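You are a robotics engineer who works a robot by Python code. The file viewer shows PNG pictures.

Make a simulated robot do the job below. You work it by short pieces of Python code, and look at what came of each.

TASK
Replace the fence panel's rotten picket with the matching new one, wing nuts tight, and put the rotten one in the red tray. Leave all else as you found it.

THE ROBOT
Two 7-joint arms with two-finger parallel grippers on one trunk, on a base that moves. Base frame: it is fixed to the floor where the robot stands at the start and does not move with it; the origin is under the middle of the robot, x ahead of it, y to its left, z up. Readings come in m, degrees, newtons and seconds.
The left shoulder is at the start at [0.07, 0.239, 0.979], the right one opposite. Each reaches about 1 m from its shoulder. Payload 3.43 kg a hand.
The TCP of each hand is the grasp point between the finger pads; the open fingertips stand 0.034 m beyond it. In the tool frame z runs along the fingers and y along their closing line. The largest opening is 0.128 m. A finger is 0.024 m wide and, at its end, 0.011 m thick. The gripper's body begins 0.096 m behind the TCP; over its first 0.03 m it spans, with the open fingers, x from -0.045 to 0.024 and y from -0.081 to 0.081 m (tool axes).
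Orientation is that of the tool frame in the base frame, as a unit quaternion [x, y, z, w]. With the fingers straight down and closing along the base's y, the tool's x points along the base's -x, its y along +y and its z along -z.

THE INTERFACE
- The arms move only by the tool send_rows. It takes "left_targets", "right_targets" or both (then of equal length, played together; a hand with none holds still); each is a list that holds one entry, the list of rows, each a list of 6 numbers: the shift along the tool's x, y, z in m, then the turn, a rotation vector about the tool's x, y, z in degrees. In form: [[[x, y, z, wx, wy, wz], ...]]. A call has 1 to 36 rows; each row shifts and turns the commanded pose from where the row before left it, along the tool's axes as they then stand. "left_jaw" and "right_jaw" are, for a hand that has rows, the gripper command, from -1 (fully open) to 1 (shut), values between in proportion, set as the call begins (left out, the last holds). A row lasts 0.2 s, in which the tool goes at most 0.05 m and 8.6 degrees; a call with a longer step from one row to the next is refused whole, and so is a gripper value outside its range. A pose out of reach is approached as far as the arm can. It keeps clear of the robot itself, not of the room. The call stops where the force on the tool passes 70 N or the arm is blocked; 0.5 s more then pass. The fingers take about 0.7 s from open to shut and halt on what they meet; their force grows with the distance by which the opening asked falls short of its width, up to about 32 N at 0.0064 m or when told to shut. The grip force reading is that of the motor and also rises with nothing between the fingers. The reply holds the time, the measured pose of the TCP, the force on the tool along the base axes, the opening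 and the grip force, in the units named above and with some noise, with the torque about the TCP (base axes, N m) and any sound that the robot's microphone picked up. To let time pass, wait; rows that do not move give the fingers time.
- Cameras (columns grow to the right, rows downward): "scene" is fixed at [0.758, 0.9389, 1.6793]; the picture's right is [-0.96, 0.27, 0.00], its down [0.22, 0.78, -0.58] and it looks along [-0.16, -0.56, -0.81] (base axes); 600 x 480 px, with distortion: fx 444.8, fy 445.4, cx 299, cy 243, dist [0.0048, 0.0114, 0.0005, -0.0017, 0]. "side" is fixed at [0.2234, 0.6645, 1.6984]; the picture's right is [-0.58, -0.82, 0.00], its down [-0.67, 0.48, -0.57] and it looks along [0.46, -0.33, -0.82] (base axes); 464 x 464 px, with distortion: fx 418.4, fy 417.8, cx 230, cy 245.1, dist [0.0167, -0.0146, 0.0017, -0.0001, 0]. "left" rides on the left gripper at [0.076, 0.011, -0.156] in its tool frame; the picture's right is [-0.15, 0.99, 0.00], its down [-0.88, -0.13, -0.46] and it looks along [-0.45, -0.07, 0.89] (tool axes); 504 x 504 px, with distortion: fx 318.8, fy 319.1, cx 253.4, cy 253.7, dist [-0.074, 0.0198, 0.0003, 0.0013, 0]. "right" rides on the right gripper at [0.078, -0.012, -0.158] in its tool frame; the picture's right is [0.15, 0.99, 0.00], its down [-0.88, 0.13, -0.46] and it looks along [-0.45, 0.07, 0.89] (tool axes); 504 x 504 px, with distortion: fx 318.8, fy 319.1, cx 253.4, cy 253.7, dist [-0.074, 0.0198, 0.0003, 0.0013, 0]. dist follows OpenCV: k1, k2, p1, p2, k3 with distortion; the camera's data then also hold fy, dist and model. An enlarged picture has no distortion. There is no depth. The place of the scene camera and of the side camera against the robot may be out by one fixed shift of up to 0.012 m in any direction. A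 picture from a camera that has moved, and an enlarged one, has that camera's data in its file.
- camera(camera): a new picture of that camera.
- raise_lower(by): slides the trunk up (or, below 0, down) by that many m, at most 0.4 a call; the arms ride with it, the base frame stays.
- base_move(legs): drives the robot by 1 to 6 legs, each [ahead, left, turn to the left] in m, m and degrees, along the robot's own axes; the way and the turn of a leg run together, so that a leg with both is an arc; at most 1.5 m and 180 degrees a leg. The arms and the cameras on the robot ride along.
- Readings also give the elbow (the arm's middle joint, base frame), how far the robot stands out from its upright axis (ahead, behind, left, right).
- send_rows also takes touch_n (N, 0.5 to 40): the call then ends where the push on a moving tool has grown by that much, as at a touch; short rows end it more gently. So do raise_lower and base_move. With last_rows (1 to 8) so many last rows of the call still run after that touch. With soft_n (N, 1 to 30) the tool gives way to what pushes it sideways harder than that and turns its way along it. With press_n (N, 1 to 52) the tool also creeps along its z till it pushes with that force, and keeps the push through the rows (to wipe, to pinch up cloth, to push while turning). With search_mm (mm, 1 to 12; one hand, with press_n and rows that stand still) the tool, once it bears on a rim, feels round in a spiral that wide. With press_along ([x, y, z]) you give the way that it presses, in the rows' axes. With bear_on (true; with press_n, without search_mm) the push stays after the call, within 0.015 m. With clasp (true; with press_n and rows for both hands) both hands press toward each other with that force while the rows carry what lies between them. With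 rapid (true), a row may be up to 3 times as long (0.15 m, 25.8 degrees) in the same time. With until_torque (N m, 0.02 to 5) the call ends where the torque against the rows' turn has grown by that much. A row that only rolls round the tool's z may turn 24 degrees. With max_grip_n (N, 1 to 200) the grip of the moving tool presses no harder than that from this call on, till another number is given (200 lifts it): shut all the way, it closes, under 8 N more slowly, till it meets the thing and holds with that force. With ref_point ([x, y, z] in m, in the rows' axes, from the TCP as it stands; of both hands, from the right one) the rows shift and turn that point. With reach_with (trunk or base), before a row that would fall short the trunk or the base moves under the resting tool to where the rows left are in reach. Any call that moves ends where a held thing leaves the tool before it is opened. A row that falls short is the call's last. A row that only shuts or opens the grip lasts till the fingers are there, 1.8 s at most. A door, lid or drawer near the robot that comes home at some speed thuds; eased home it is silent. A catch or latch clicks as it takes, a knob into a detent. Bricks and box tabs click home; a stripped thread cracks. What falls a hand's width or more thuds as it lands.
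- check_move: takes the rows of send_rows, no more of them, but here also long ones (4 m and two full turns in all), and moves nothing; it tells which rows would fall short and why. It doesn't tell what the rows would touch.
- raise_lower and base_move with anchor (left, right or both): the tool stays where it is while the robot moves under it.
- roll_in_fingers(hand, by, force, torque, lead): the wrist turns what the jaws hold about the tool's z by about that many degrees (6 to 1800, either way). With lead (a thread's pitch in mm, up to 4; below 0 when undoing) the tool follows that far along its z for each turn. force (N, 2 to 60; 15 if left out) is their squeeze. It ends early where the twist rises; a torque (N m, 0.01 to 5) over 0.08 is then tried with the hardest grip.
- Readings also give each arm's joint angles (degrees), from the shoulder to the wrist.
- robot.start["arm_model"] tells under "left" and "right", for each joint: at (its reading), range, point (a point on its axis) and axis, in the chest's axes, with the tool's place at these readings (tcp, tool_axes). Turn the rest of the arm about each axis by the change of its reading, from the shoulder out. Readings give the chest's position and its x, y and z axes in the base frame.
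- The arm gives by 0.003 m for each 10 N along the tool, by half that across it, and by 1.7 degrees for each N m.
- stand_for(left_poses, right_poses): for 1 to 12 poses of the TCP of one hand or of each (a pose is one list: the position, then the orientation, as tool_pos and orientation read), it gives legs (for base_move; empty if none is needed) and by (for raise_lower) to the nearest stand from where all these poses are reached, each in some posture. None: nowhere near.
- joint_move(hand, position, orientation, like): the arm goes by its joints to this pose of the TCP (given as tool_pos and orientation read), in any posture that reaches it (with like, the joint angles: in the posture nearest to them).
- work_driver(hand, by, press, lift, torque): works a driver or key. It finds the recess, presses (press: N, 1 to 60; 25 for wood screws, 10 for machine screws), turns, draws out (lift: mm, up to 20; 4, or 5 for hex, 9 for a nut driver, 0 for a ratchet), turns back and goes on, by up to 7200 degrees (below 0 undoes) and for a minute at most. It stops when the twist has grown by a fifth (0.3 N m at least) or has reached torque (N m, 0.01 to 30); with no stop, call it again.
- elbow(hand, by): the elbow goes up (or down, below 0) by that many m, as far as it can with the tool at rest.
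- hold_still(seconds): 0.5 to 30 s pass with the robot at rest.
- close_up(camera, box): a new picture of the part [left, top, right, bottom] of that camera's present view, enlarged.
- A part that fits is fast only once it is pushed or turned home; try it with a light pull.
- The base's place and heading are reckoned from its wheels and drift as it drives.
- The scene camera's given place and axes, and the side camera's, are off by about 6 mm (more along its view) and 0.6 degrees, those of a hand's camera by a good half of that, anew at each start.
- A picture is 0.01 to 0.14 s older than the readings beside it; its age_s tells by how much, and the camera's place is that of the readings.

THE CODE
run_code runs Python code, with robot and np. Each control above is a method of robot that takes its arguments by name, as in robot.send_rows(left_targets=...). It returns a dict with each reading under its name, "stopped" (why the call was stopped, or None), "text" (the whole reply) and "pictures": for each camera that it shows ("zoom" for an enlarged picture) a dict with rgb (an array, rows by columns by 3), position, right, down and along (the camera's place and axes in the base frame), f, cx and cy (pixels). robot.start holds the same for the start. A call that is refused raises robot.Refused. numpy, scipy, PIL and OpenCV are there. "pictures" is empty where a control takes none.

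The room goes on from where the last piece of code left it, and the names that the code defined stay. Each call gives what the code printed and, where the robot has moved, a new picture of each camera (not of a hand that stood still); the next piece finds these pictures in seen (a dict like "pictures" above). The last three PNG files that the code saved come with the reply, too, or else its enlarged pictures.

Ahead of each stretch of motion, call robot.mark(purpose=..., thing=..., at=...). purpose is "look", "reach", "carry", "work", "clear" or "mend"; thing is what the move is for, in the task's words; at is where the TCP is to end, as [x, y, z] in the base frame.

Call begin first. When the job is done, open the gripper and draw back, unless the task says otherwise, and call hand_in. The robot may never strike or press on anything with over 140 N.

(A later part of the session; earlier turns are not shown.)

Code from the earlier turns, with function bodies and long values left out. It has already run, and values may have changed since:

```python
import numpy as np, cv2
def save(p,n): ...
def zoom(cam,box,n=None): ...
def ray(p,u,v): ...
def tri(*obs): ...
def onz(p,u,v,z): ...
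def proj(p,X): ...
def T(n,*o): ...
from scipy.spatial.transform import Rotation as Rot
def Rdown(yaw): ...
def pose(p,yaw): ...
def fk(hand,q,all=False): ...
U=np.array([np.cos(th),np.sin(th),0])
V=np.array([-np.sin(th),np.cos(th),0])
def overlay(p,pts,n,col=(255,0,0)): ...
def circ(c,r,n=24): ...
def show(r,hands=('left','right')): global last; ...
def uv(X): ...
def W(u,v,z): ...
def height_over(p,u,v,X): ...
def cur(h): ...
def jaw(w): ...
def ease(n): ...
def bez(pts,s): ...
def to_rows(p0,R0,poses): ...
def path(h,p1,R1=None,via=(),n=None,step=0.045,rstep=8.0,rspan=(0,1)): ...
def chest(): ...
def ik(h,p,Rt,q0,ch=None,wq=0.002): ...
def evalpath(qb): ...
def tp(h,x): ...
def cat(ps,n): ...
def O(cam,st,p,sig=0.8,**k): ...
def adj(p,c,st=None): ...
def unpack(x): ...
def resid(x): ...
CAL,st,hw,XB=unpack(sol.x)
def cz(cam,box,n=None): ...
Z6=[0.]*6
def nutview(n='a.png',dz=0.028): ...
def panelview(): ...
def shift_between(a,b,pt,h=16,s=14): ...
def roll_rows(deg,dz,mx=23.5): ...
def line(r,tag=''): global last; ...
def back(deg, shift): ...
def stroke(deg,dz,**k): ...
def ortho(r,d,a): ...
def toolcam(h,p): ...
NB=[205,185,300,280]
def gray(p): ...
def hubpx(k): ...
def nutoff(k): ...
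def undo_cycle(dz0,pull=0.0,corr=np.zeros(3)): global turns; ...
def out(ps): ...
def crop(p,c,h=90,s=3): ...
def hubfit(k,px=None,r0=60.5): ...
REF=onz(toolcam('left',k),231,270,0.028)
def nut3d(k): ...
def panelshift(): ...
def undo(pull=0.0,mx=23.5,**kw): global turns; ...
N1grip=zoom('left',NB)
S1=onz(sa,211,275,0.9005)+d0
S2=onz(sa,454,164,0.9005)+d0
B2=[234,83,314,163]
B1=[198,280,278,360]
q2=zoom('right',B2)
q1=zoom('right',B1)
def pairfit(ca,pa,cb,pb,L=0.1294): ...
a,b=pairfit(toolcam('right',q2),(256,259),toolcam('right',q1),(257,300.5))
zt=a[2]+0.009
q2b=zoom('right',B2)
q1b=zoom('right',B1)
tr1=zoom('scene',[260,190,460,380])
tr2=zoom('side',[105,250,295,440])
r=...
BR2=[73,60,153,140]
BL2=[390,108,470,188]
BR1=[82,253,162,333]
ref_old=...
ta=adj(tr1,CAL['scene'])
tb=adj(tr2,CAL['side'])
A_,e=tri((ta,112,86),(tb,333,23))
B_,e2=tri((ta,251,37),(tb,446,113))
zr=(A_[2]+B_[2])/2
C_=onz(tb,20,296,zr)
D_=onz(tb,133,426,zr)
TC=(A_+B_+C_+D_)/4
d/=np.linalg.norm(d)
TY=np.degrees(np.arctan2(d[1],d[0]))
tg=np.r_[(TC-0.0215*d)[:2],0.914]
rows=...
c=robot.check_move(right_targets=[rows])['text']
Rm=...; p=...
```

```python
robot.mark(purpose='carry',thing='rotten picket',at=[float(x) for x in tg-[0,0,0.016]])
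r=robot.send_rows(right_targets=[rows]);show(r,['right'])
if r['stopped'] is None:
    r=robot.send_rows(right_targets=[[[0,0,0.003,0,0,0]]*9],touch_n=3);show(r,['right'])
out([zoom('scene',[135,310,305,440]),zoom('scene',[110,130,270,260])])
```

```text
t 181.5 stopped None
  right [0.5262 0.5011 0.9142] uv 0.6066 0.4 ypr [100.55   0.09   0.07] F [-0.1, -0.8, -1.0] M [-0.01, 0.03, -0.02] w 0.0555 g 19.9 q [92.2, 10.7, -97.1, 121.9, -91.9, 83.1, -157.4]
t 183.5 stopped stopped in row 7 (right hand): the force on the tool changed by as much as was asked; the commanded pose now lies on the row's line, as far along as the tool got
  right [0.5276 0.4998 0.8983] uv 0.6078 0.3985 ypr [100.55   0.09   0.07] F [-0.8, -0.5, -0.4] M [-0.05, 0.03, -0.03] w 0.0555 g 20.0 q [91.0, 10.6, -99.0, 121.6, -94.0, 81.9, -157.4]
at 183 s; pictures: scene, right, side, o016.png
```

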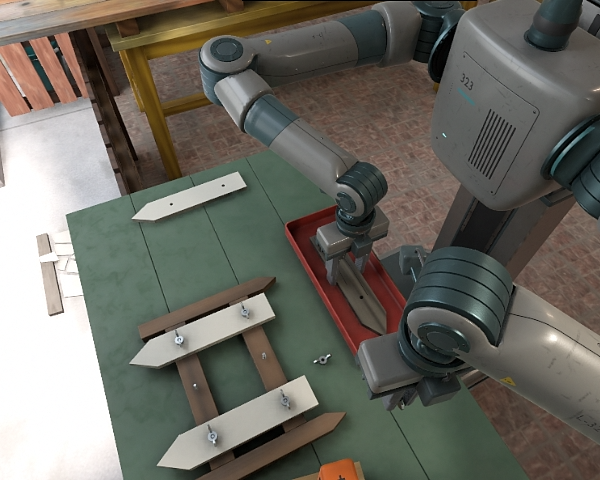

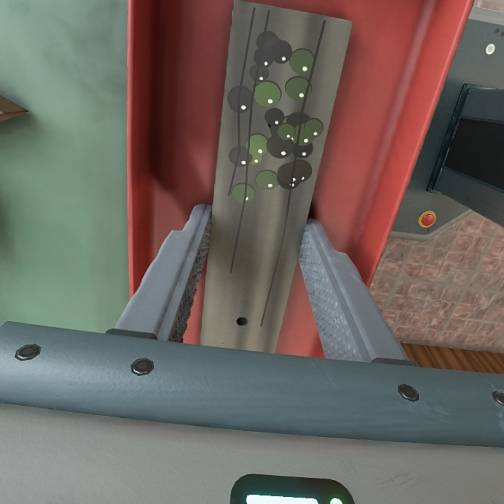

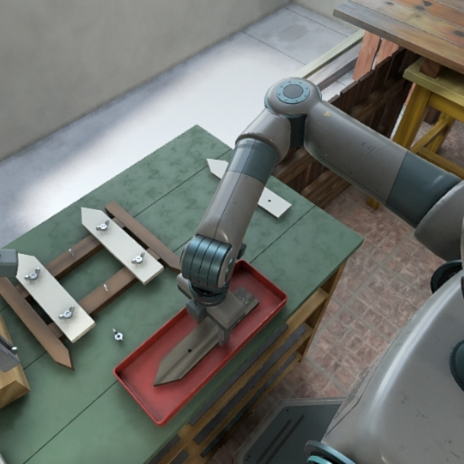

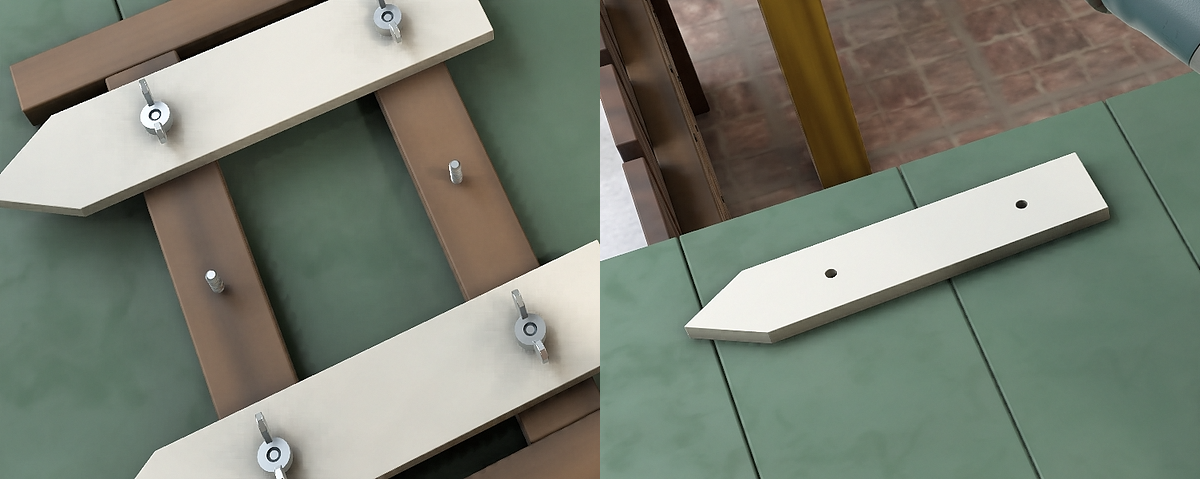

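```python
s4=zoom('scene',[135,310,305,440]);d4=zoom('side',[15,200,165,350])
d=XB['h1']-XB['h2'];NY=np.degrees(np.arctan2(d[1],d[0]));tg=np.r_[((XB['h1']+XB['h2'])/2)[:2],0.897];print(NY,uv(tg))
robot.mark(purpose='reach',thing='matching new picket',at=[float(x) for x in tg])
p,Rm=cur('right')
rows=path('right',tg,Rdown(NY),via=[p+[0,0,0.06],p+[0,0,0.11],p+[0,0,0.14],tg+[0,0,0.12],tg+[0,0,0.08],tg+[0,0,0.04]],rspan=(0.08,0.92),rstep=8.5,step=0.045)
c=robot.check_move(right_targets=[rows])['text'];print(len(rows),c)
tr=[]
for x in rows:
    p=p+Rm.apply(x[:3]);Rm=Rm*Rot.from_rotvec(x[3:],degrees=True);tr.append(uv(p))
tr=np.array(tr);print(tr[[0,1,2,3,4,-4,-3,-2,-1]])
low=tr[tr[:,2]<0.945]
okp=all(min(np.linalg.norm(x[:2]-tr[0,:2]),np.linalg.norm(x[:2]-tr[-1,:2]))<0.008 for x in low)
if 'every' in c and okp:
    r=robot.send_rows(right_targets=[[Z6]+rows],right_jaw=jaw(0.076));show(r,['right'])
    w2=zoom('right',B2);w1=zoom('right',B1);out([w2,w1]);out([ref_old['h2'],ref_old['h1']])
```

```text
12.09565288770267 [0.8195 0.0568 0.897 ]
17 every row is in reach
[[0.6078 0.3985 0.9126]
 [0.6081 0.3979 0.9331]
 [0.611  0.3932 0.9584]
 [0.6213 0.3767 0.9815]
 [0.6378 0.3501 0.9955]
 [0.8115 0.0697 0.954 ]
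 [0.8182 0.0588 0.9317]
 [0.8195 0.0568 0.9113]
 [0.8195 0.0568 0.897 ]]
t 188.5 stopped None
  right [0.7946 0.2025 0.8957] uv 0.8179 0.0586 ypr [11.93 -0.22  0.14] F [0.0, 0.9, -0.6] M [0.0, 0.01, -0.04] w 0.0764 g 0.2 q [92.0, 49.9, -100.3, 100.7, -90.7, 80.9, -129.2]
at 189 s; pictures: scene, right, side, o017.png, o018.png
```

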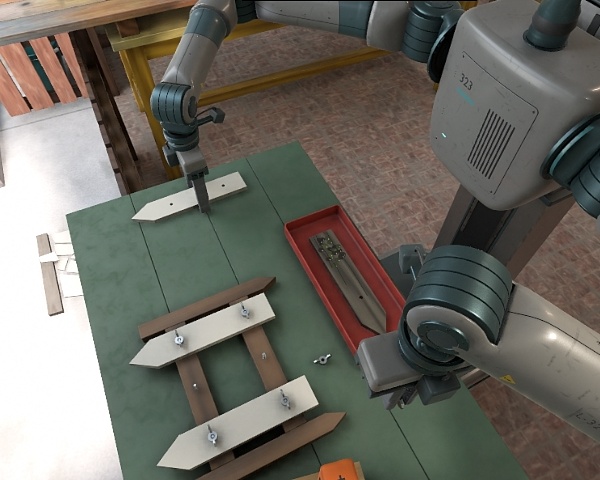

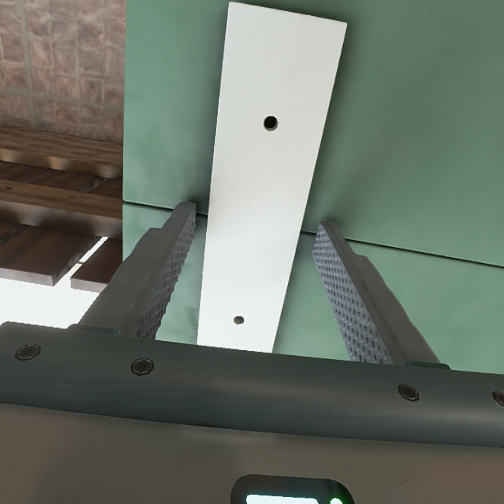

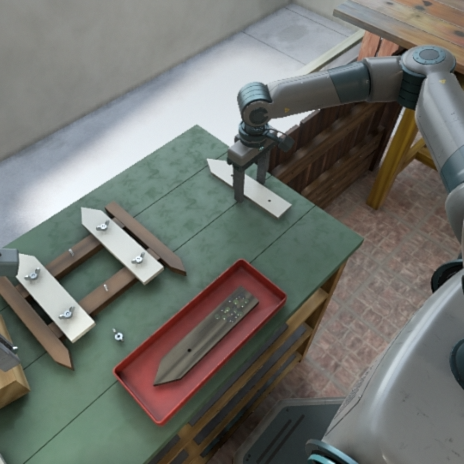

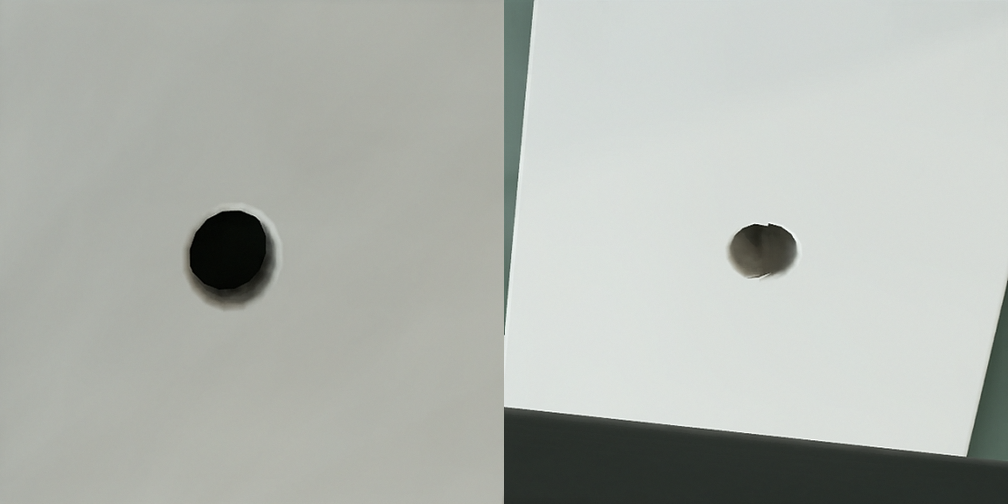

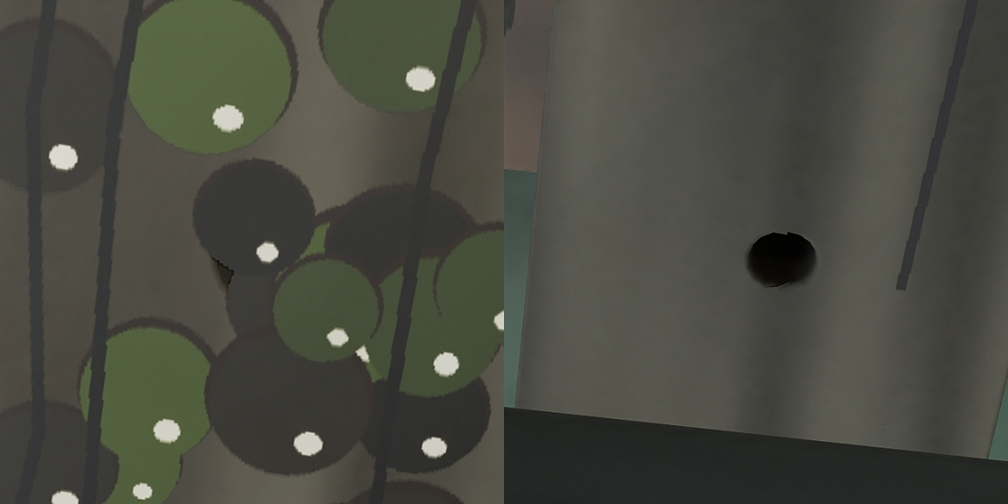

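```python
c2=toolcam('right',w2);c1=toolcam('right',w1)
a,b=pairfit(c2,(232,256),c1,(259,251.5));print('holes',a*1e3,b*1e3)
print('old hole1',onz(c1,278,260,0.0247)*1e3)
sa_,sb_=pairfit(c2,(266,257),c1,(285.5,306.5));print('studs when gripped',sa_*1e3,sb_*1e3)
print('hole dia',np.linalg.norm(onz(c1,223,252,a[2])-onz(c1,295,251,a[2])))
m=(a+b)/2;ang=np.degrees(np.arctan2(*(a-b)[1::-1]));print(m,ang)
dz=float(np.clip(m[2]-0.0250,-0.001,0.002))
r=robot.send_rows(right_targets=[[[0,float(m[1]+0.001),dz,0,0,float(ang)]]],right_jaw=jaw(0.064));show(r,['right'])
r=robot.send_rows(right_targets=[[Z6]],right_jaw=1.0,max_grip_n=200);show(r,['right'])
w2=zoom('right',B2);w1=zoom('right',B1);out([w2,w1])
```

```text
holes [63.5345 -3.0306 25.2366] [-65.8655  -2.9142  25.2366]
old hole1 [-66.3105  -0.7     24.7   ]
studs when gripped [64.5234 -0.9895 15.3337] [-64.8715   0.1663  15.3337]
hole dia 0.008041964923349451
[-0.0012 -0.003   0.0252] -0.05152888433094505
t 189.3 stopped None
  right [0.7975 0.2002 0.8948] uv 0.8203 0.0558 ypr [12.06 -0.1   0.13] F [0.5, -0.2, 0.3] M [-0.01, -0.01, 0.01] w 0.0643 g 0.1 q [92.0, 50.0, -100.3, 100.4, -90.6, 81.0, -129.7]
t 190.3 stopped None
  right [0.7973 0.2003 0.8947] uv 0.8202 0.0559 ypr [11.93 -0.1   0.13] F [1.4, -0.2, 0.2] M [-0.02, 0.06, 0.01] w 0.0552 g 31.9 q [92.0, 50.0, -100.3, 100.4, -90.6, 81.0, -129.6]
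at 190 s; pictures: scene, right, side, o019.png
```

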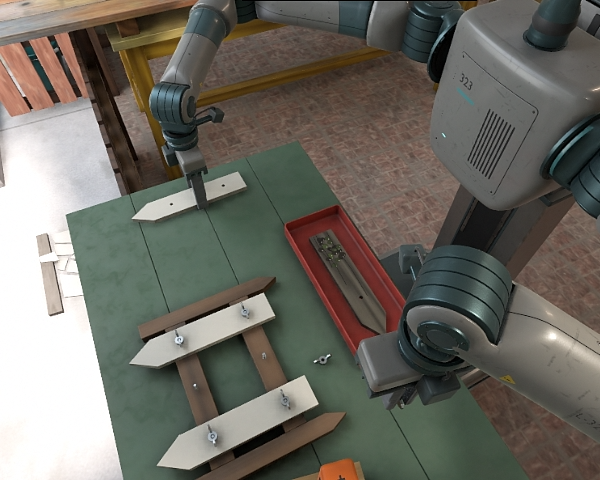

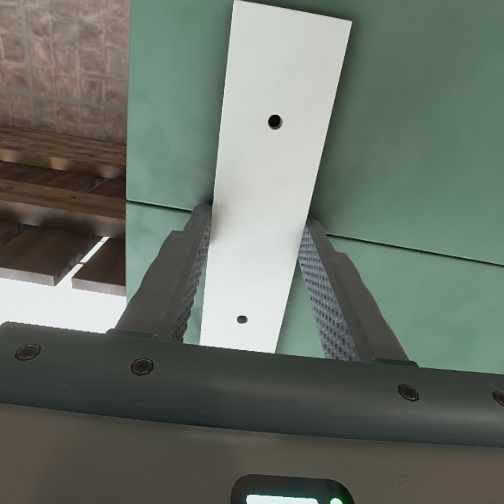

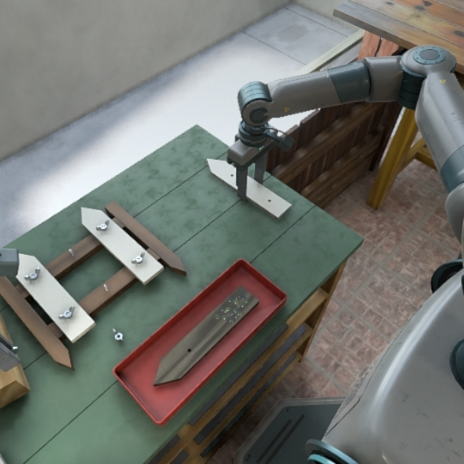

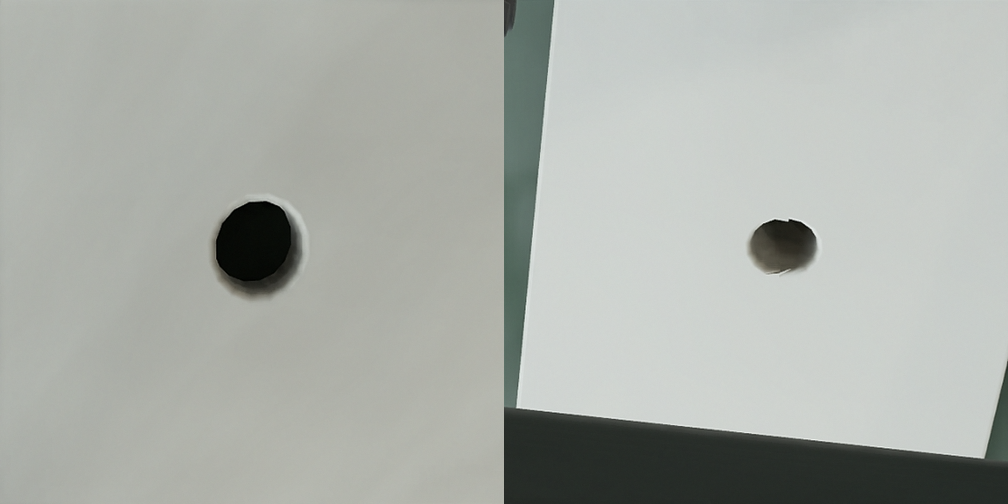

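```python
HA,HB=pairfit(c2,(258,246.5),c1,(280,247));print('holes',HA*1e3,HB*1e3)
tg=W(0.898,0.4990,0.944)
robot.mark(purpose='carry',thing='matching new picket',at=[float(x) for x in W(0.898,0.499,0.916)])
p,Rm=cur('right')
rows=path('right',tg,Rdown(10.6),via=[p+[0,0,0.06],p+[0,0,0.13],tg+[0,0,0.09],tg+[0,0,0.07],tg+[0,0,0.03]],step=0.04)
c=robot.check_move(right_targets=[rows])['text'];print(len(rows),c)
tr=[]
for x in rows:
    p=p+Rm.apply(x[:3]);Rm=Rm*Rot.from_rotvec(x[3:],degrees=True);tr.append(uv(p))
tr=np.array(tr);okp=tr[(tr[:,1]>0.28)&(tr[:,1]<0.47),2].min()>0.975;print(okp,tr[-5:])
if 'every' in c and okp:
    r=robot.send_rows(right_targets=[rows]);show(r,['right'])
    def placeviews(): return dict(h1=zoom('right',B1),h2=zoom('right',B2),R2=zoom('right',BR2),L2=zoom('right',BL2),R1=zoom('right',BR1),pose=cur('right'))
    pv=placeviews();out([pv['h2'],pv['h1']]);out([pv['R2'],pv['L2']]);out([pv['R1']])
```

```text
holes [64.6054 -0.9901 25.0991] [-64.7943  -0.689   25.0991]
18 every row is in reach
True [[0.8896 0.4512 1.0023]
 [0.8943 0.4778 0.9928]
 [0.8973 0.4948 0.9763]
 [0.898  0.4988 0.9576]
 [0.898  0.499  0.944 ]]
t 195.2 stopped None
  right [0.7919 0.648  0.9441] uv 0.8941 0.4975 ypr [10.78  0.11 -0.01] F [0.2, 0.0, 0.3] M [0.01, 0.0, -0.03] w 0.0552 g 31.8 q [92.9, -9.1, -96.3, 48.5, -83.4, 86.7, -121.7]
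at 195 s; pictures: scene, right, side, o020.png, o021.png, o022.png
```

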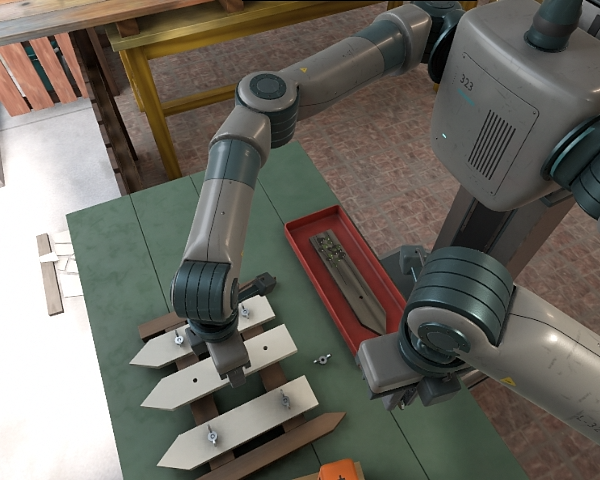

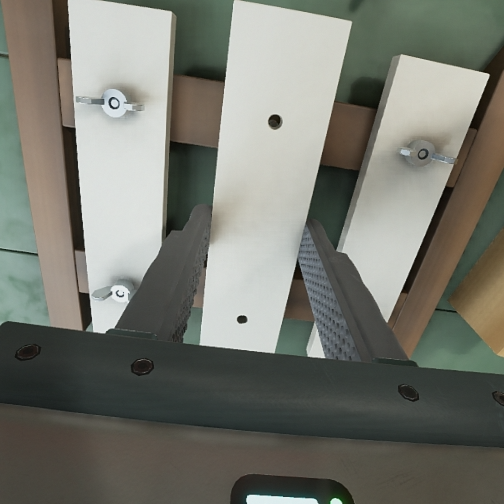

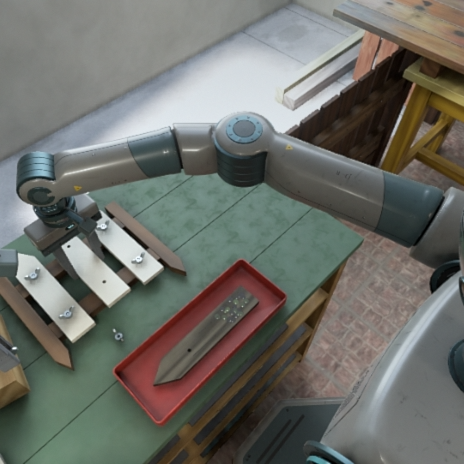

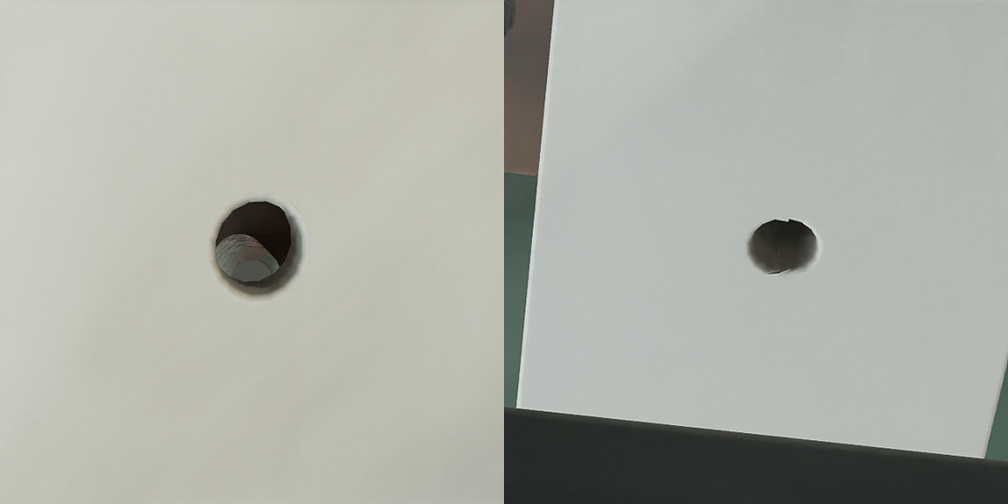

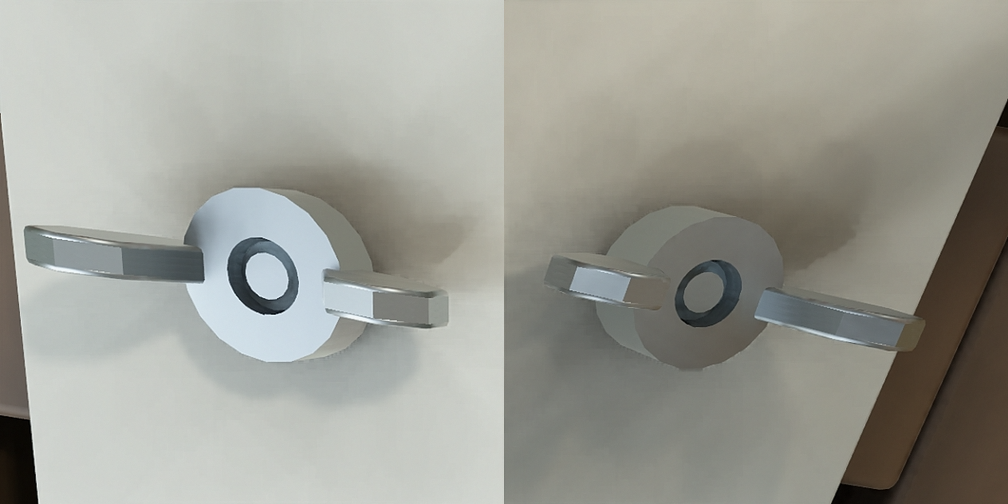

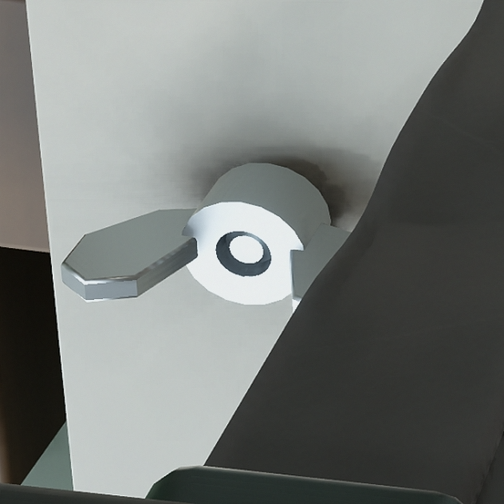

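```python
def gridfit(v,pR2,pL2,pR1):
    R2_,R1_=pairfit(toolcam('right',v['R2']),pR2,toolcam('right',v['R1']),pR1)
    L2_=onz(toolcam('right',v['L2']),*pL2,R2_[2])
    n2=(R2_+L2_)/2;n1=n2+R1_-R2_
    print('n2',n2*1e3,'n1',n1*1e3,'span',np.linalg.norm(L2_-R2_),'ang',np.degrees(np.arctan2(*(R2_-R1_)[1::-1])),np.degrees(np.arctan2(*(L2_-R2_)[1::-1]))-90)
    return n2,n1
gridfit(ref_old,(257.5,259.5),(236.5,254),(258.5,252.5))
n2t,n1t=gridfit(pv,(267.5,276.5),(199.5,292.5),(246.5,249))
print('seen stud',onz(c2,255,280,n2t[2])*1e3,'hole bottom',onz(c2,253,241,0.037)*1e3)
```

```text
n2 [63.168   0.9309 41.0847] n1 [-66.2215   2.5834  41.0847] span 0.1839434601423836 ang -0.7317099809412081 -0.604891435214725
n2 [60.2758  0.4433 43.5449] n1 [-69.1228  -0.1667  43.5449] span 0.1831797753955603 ang 0.270102328514534 0.26104042629776814
seen stud [60.577   0.717  43.5449] hole bottom [64.2723 -0.5759 37.    ]
at 195 s; pictures: none, as the robot has not moved
```

```python
r=robot.send_rows(right_targets=[[[-0.002,0.0005,0.0015,0,0,0.2]]*2]);show(r,['right'])
pv=placeviews();out([pv['h2'],pv['R1']]);out([pv['R2'],pv['L2']])
```

```text
t 196.0 stopped None
  right [0.7969 0.651  0.9417] uv 0.8996 0.4996 ypr [10.44  0.33 -0.15] F [-0.2, 0.0, -0.3] M [-0.02, -0.03, -0.01] w 0.0552 g 32.0 q [92.5, -10.1, -96.4, 45.8, -83.4, 86.8, -122.8]
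at 196 s; pictures: scene, right, side, o023.png, o024.png
```

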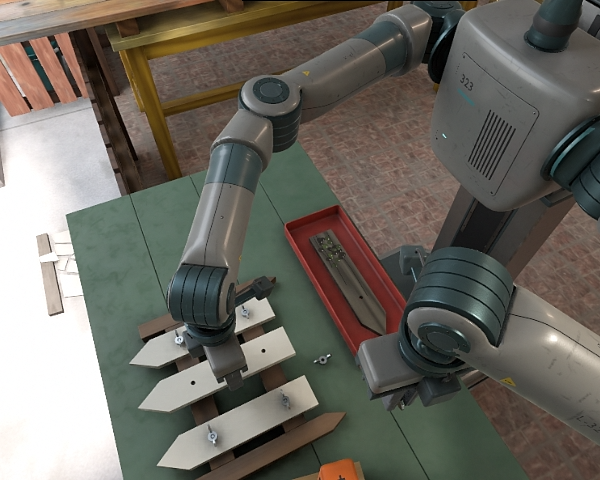

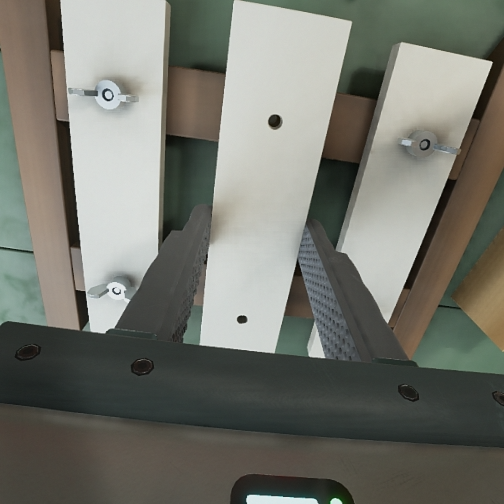

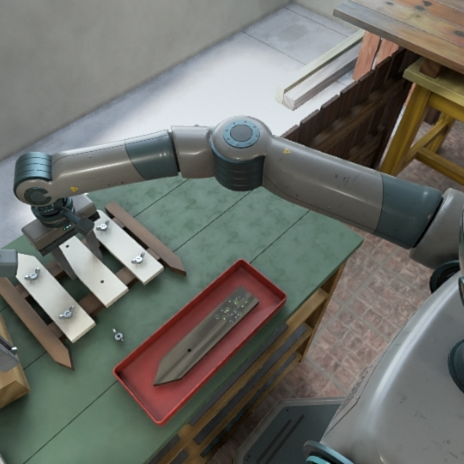

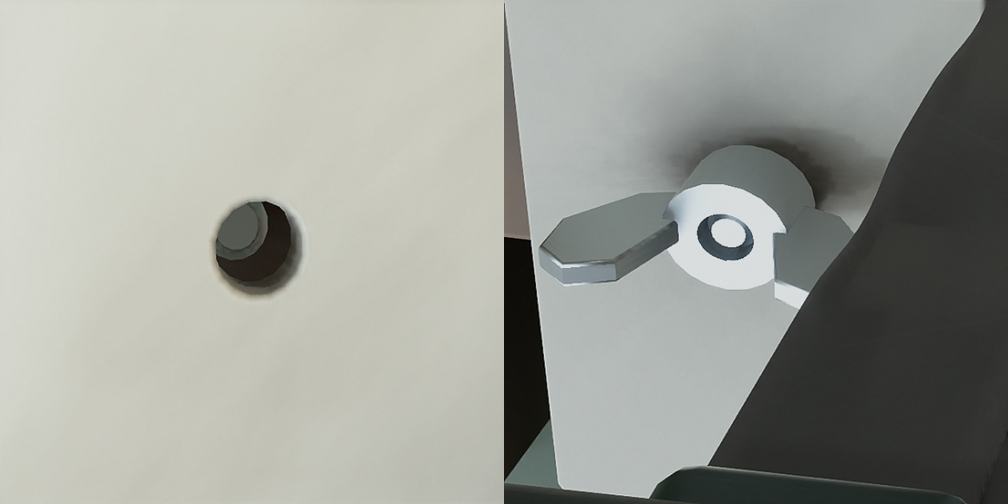

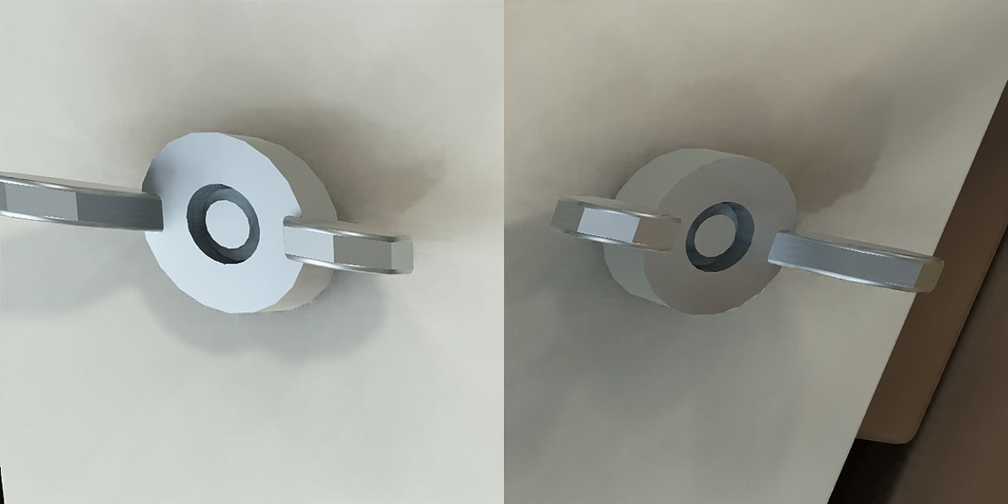

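```python
n2t,n1t=gridfit(pv,(228,224.5),(211,236.5),(224.5,232.5))
seen2=onz(c2,237,227,n2t[2]);print(seen2*1e3)
n1t=n1t+seen2-n2t;n2t=seen2
e2=n2t[:2]-[0.0644,-0.0008];e1=n1t[:2]-[-0.0649,-0.0005];m=(e1+e2)/2;ang=np.degrees((e2[1]-e1[1])/0.1294);print(e1,e2,ang)
rows=[[float(m[0]*0.8),float(m[1]*0.8),0.0005,0,0,float(ang*0.8)]]+[[0,0,0.002,0,0,0]]*4+[[0,0,0.003,0,0,0]]*7
r=robot.send_rows(right_targets=[rows],touch_n=6);show(r,['right'])
out([zoom('right',B2),zoom('right',B1)]);out([zoom('scene',[135,310,305,440]),zoom('side',[60,240,170,350])])
```

```text
n2 [65.0716 -1.9608 40.7408] n1 [-64.3281  -1.6662  40.7408] span 0.18296733986749342 ang -0.1304153368485338 -0.18283456120580865
[65.0048 -1.9554 40.7408]
[ 0.0005 -0.0012] [ 0.0006 -0.0012] 0.002418885918663192
t 199.2 stopped stopped in row 12 (right hand): the force on the tool changed by as much as was asked; the commanded pose now lies on the row's line, as far along as the tool got
  right [0.7961 0.6509 0.9173] uv 0.8988 0.4996 ypr [10.33  0.   -0.  ] F [-1.8, 0.6, -0.1] M [0.06, -0.06, 0.0] w 0.0552 g 31.7 q [90.7, -10.0, -97.2, 46.1, -84.5, 85.0, -122.6]
at 199 s; pictures: scene, right, side, o025.png, o026.png
```

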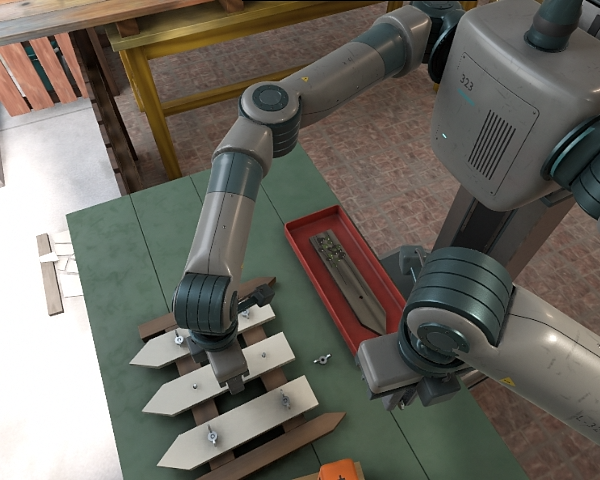

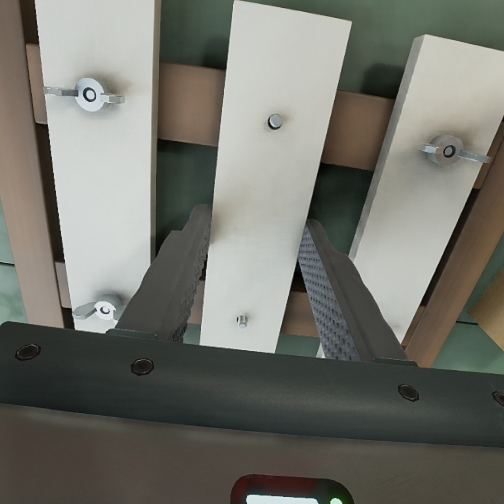

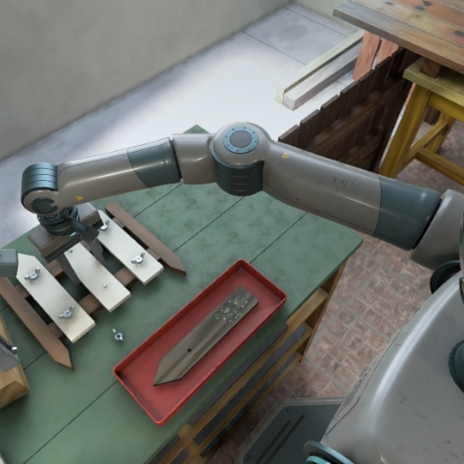

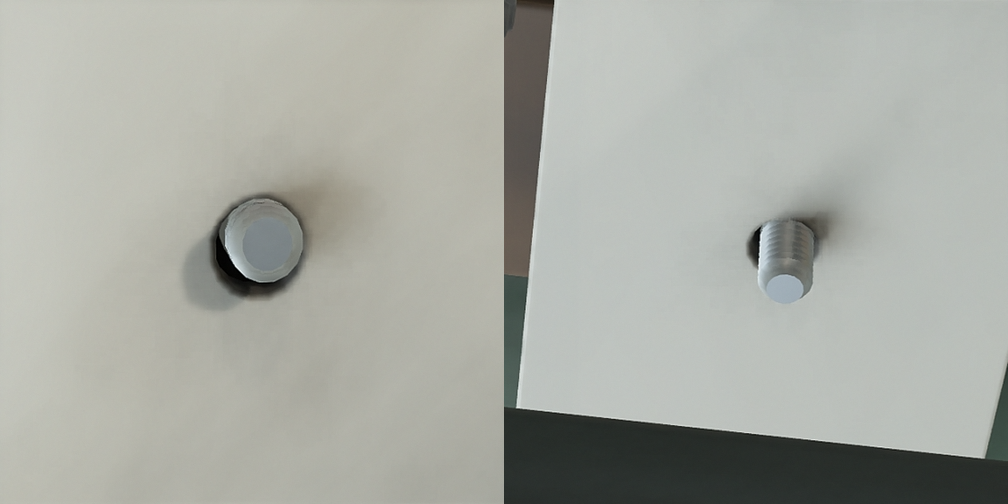

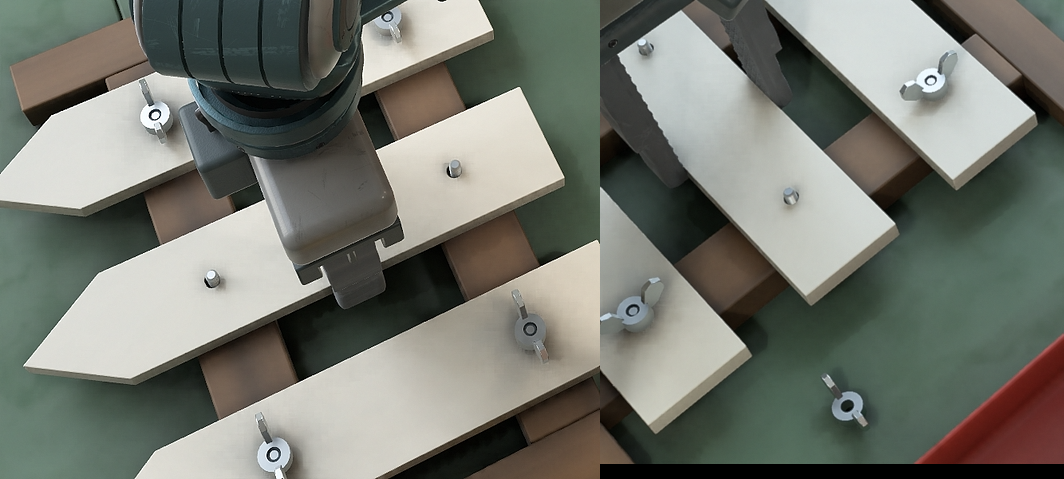

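```python
RW=W(0.84,0.245,1.10)
robot.mark(purpose='clear',thing='matching new picket',at=[float(x) for x in RW])
p,Rm=cur('right')
rows=path('right',RW,Rdown(10.5),via=[p+[0,0,0.06],p+[0,0,0.11],p+[0,0,0.16]-0.03*V],step=0.042)
c=robot.check_move(right_targets=[rows])['text'];print(len(rows),c)
assert 'every' in c
r=robot.send_rows(right_targets=[[Z6]+rows],right_jaw=jaw(0.076));show(r,['right'])
assert r['stopped'] is None
YAW=10.6
tg=W(0.963,0.4998,0.946)
robot.mark(purpose='carry',thing='far wing nut',at=[float(x) for x in tg-[0,0,0.012]])
rows=path('left',tg,Rdown(YAW+90),via=[W(0.77,0.53,1.09),tg+[0,0,0.09],tg+[0,0,0.04]],step=0.04)
c=robot.check_move(left_targets=[rows])['text'];print(len(rows),c)
assert 'every' in c
r=robot.send_rows(left_targets=[rows]);line(r,'over n1')
def around(cam,X,h=40):
    u_,v_=proj(adj(robot.camera(camera=cam)['pictures'][cam],CAL[cam]),X);n=504 if cam in('left','right') else 464
    u_=int(np.clip(u_,h,n-h));v_=int(np.clip(v_,h,n-h));return zoom(cam,[u_-h,v_-h,u_+h,v_+h])
dR=XB['R1']-XB['n1']
gR1=around('left',S1+dR);gR2=around('left',S2+dR);gN2=around('left',S2);gN=zoom('left',NB)
out([gR1,gR2]);out([gN,gN2]);out([around('right',S1,25),zoom('scene',[170,365,220,405])])
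```

```text
12 every row is in reach
t 202.5 stopped None
  right [0.7851 0.3882 1.0996] uv 0.8414 0.243 ypr [10.33  0.   -0.  ] F [1.3, 0.1, -0.5] M [0.0, -0.03, 0.03] w 0.0761 g 0.0 q [105.7, 27.2, -90.3, 88.5, -76.3, 97.0, -116.3]
14 every row is in reach
over n1 205.8 [0.9616 0.4976 0.9459] [100.4   0.2   0.3] Fuvz [-0.   0.4 -0.1] Mz 0.02 w 0.0138 q7 130.4 elb [0.68 0.69 1.19]
at 206 s; pictures: scene, right, left, side, o027.png, o028.png, o029.png
```

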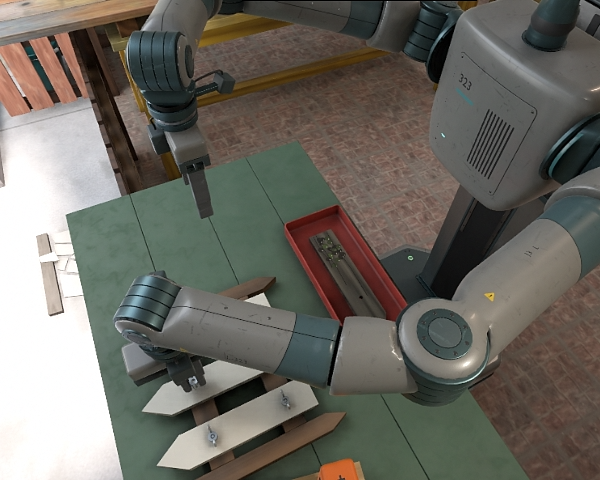

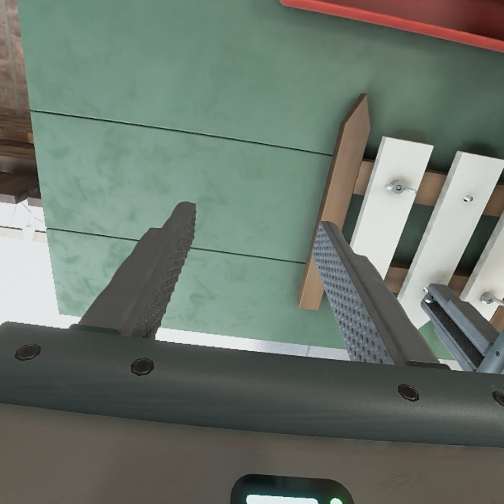

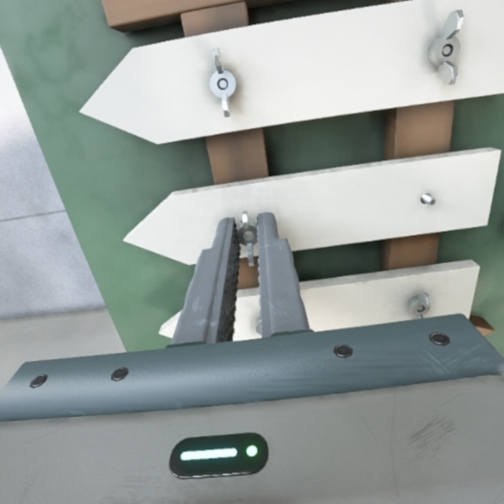

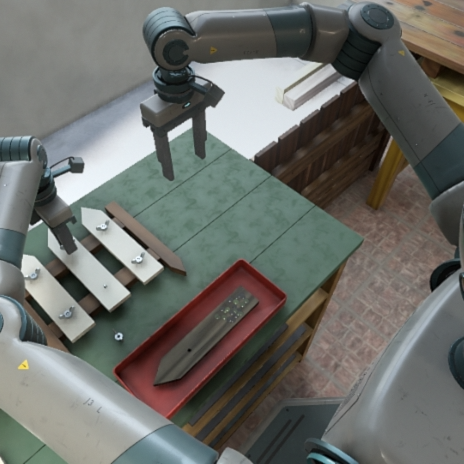

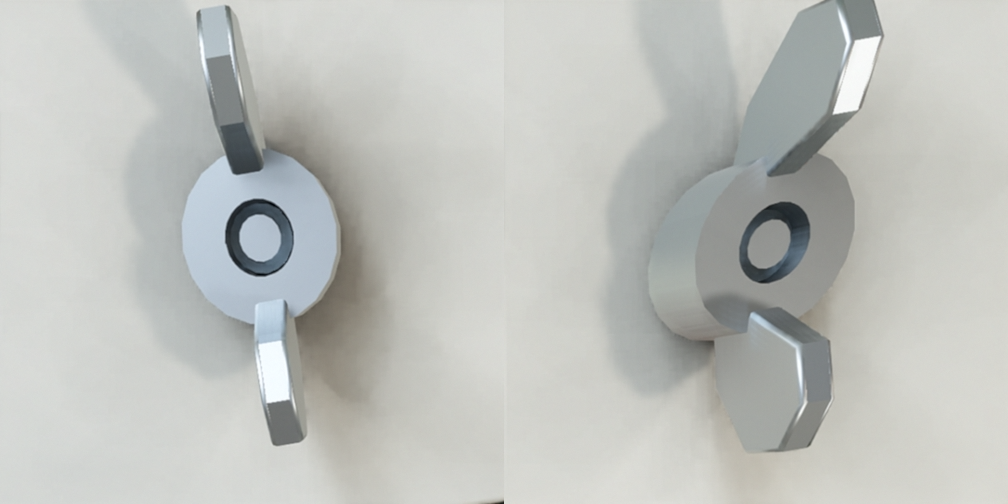

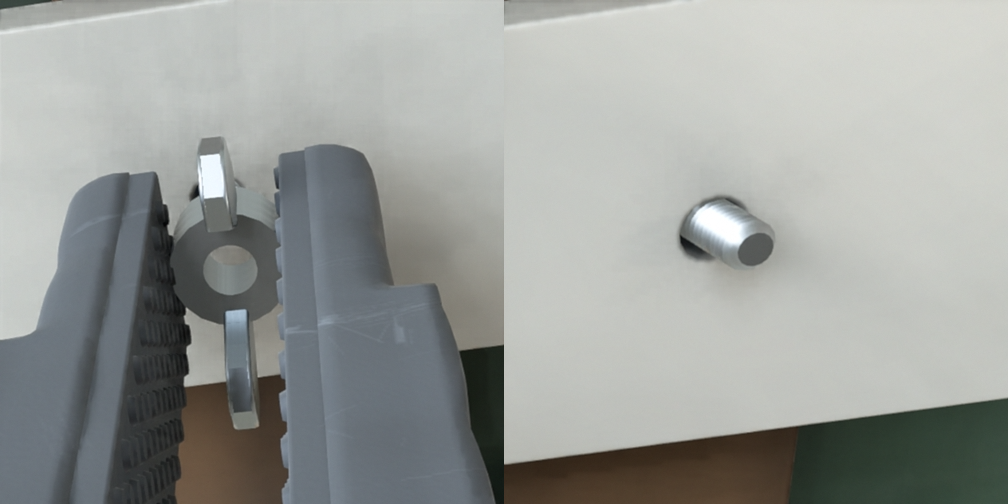

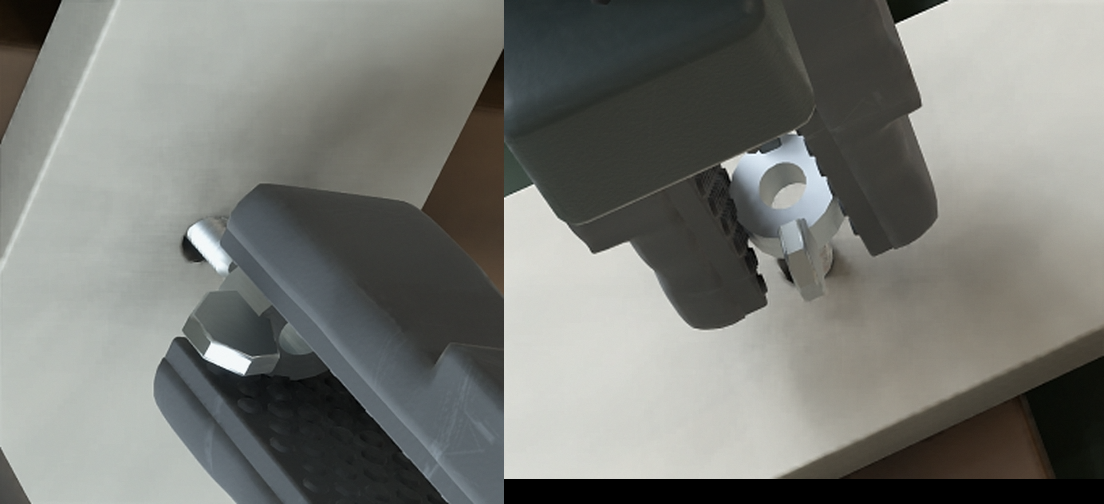

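```python
TL=lambda p:toolcam('left',p)
a,b=pairfit(TL(gR1),(260,237.5),TL(gR2),(265,244));n2t=onz(TL(gN2),251.5,249,a[2]);n1t=n2t+a-b
print(a*1e3,b*1e3,n2t*1e3,'n1',n1t*1e3,np.linalg.norm(n2t-b),np.degrees(np.arccos((n2t-b)@(a-b)/np.linalg.norm(n2t-b)/0.1294)))
hub=onz(TL(gN),230.5,269.5,0.0289);print('hub',hub*1e3,'REF',REF*1e3,'off',(n1t-hub)*1e3)
overlay(TL(gN),circ(n1t+[0,0,0.009],0.003)+circ(n1t,0.002)+circ(hub+[0,0,0.0097],0.0075)+circ(hub+[0,0,0.0097],0.0033),'ov1.png')
```

```text
[91.9024 -1.5392 45.8301] [ 92.0895 127.8607  45.8301] [  0.6689 127.8259  45.8301] n1 [ 0.4818 -1.574  45.8301] 0.09142065296106425 89.8953524726185
hub [ 1.3259 -0.1898 28.9   ] REF [ 1.6442 -0.0664 28.    ] off [-0.8442 -1.3841 16.9301]
at 206 s; pictures: ov1.png
```

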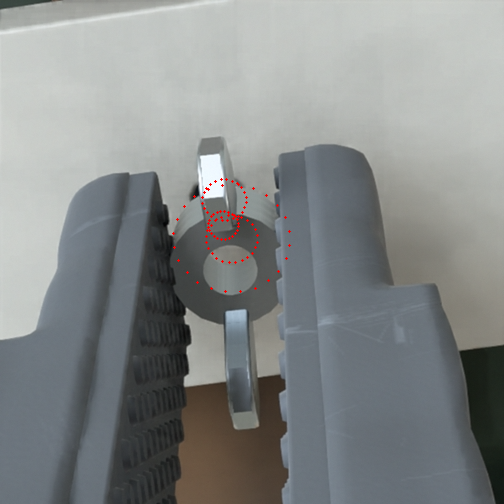

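```python
def find(ref,pt,new,h=34):
    A=gray(ref);B=gray(new);x,y=int(round(pt[0])),int(round(pt[1]))
    R_=cv2.matchTemplate(B,A[y-h:y+h,x-h:x+h],cv2.TM_CCOEFF_NORMED);j,i=np.unravel_index(R_.argmax(),R_.shape)
    sub=lambda m,z,p:0.5*(m-p)/(m-2*z+p)
    return (i+h+sub(*R_[j,i-1:i+2])+pt[0]-x,j+h+sub(*R_[j-1:j+2,i])+pt[1]-y),R_.max()
def stud1():
    A_=around('left',S1+dR);B_=around('left',S2+dR);C_=around('left',S2)
    (pa,sa1),(pb,sb1),(pc,sc1)=find(gR1,(260,237.5),A_),find(gR2,(265,244),B_),find(gN2,(251.5,249),C_,26)
    a,b=pairfit(TL(A_),pa,TL(B_),pb);n1=onz(TL(C_),*pc,a[2])+a-b
    print('  stud off',np.round((n1-hub)*1e3,2),round(min(sa1,sb1,sc1),2));return n1-hub
r=robot.send_rows(left_targets=[[[-0.0005,-0.0009,0.002,0,0,0],[-0.0003,-0.0005,0.002,0,0,0]]]);line(r,'nearer')
o=stud1()
if np.linalg.norm(o[:2])<0.002:
    g=0.8 if np.linalg.norm(o[:2])>0.0005 else 0
    r=robot.send_rows(left_targets=[[[float(o[0]*g),float(o[1]*g),0.001,0,0,0]]+[[0,0,0.0015,0,0,0]]*8],touch_n=5);line(r,'on')
    o=stud1()
out([zoom('left',NB),N1grip])
```

```text
nearer 206.5 [0.9643 0.499  0.9417] [100.4   0.2   0.3] Fuvz [ 0.1  1.3 -0.4] Mz 0.05 w 0.0138 q7 129.8 elb [0.68 0.69 1.19] 
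  stud off [ 0.26  0.84 12.91] 0.95
on 208.8 [0.9637 0.5001 0.9342] [100.4   0.4   0.3] Fuvz [-1.4  0.3  0.1] Mz 0.01 w 0.0138 q7 129.8 elb [0.68 0.69 1.18] stopped in row 9 (left hand): the force on the tool changed by as much as was asked; the commanded pose now lies on the row's line, as far along as the tool got
  stud off [ 0.78 -0.19  4.67] 0.83
at 209 s; pictures: scene, left, side, o030.png
```

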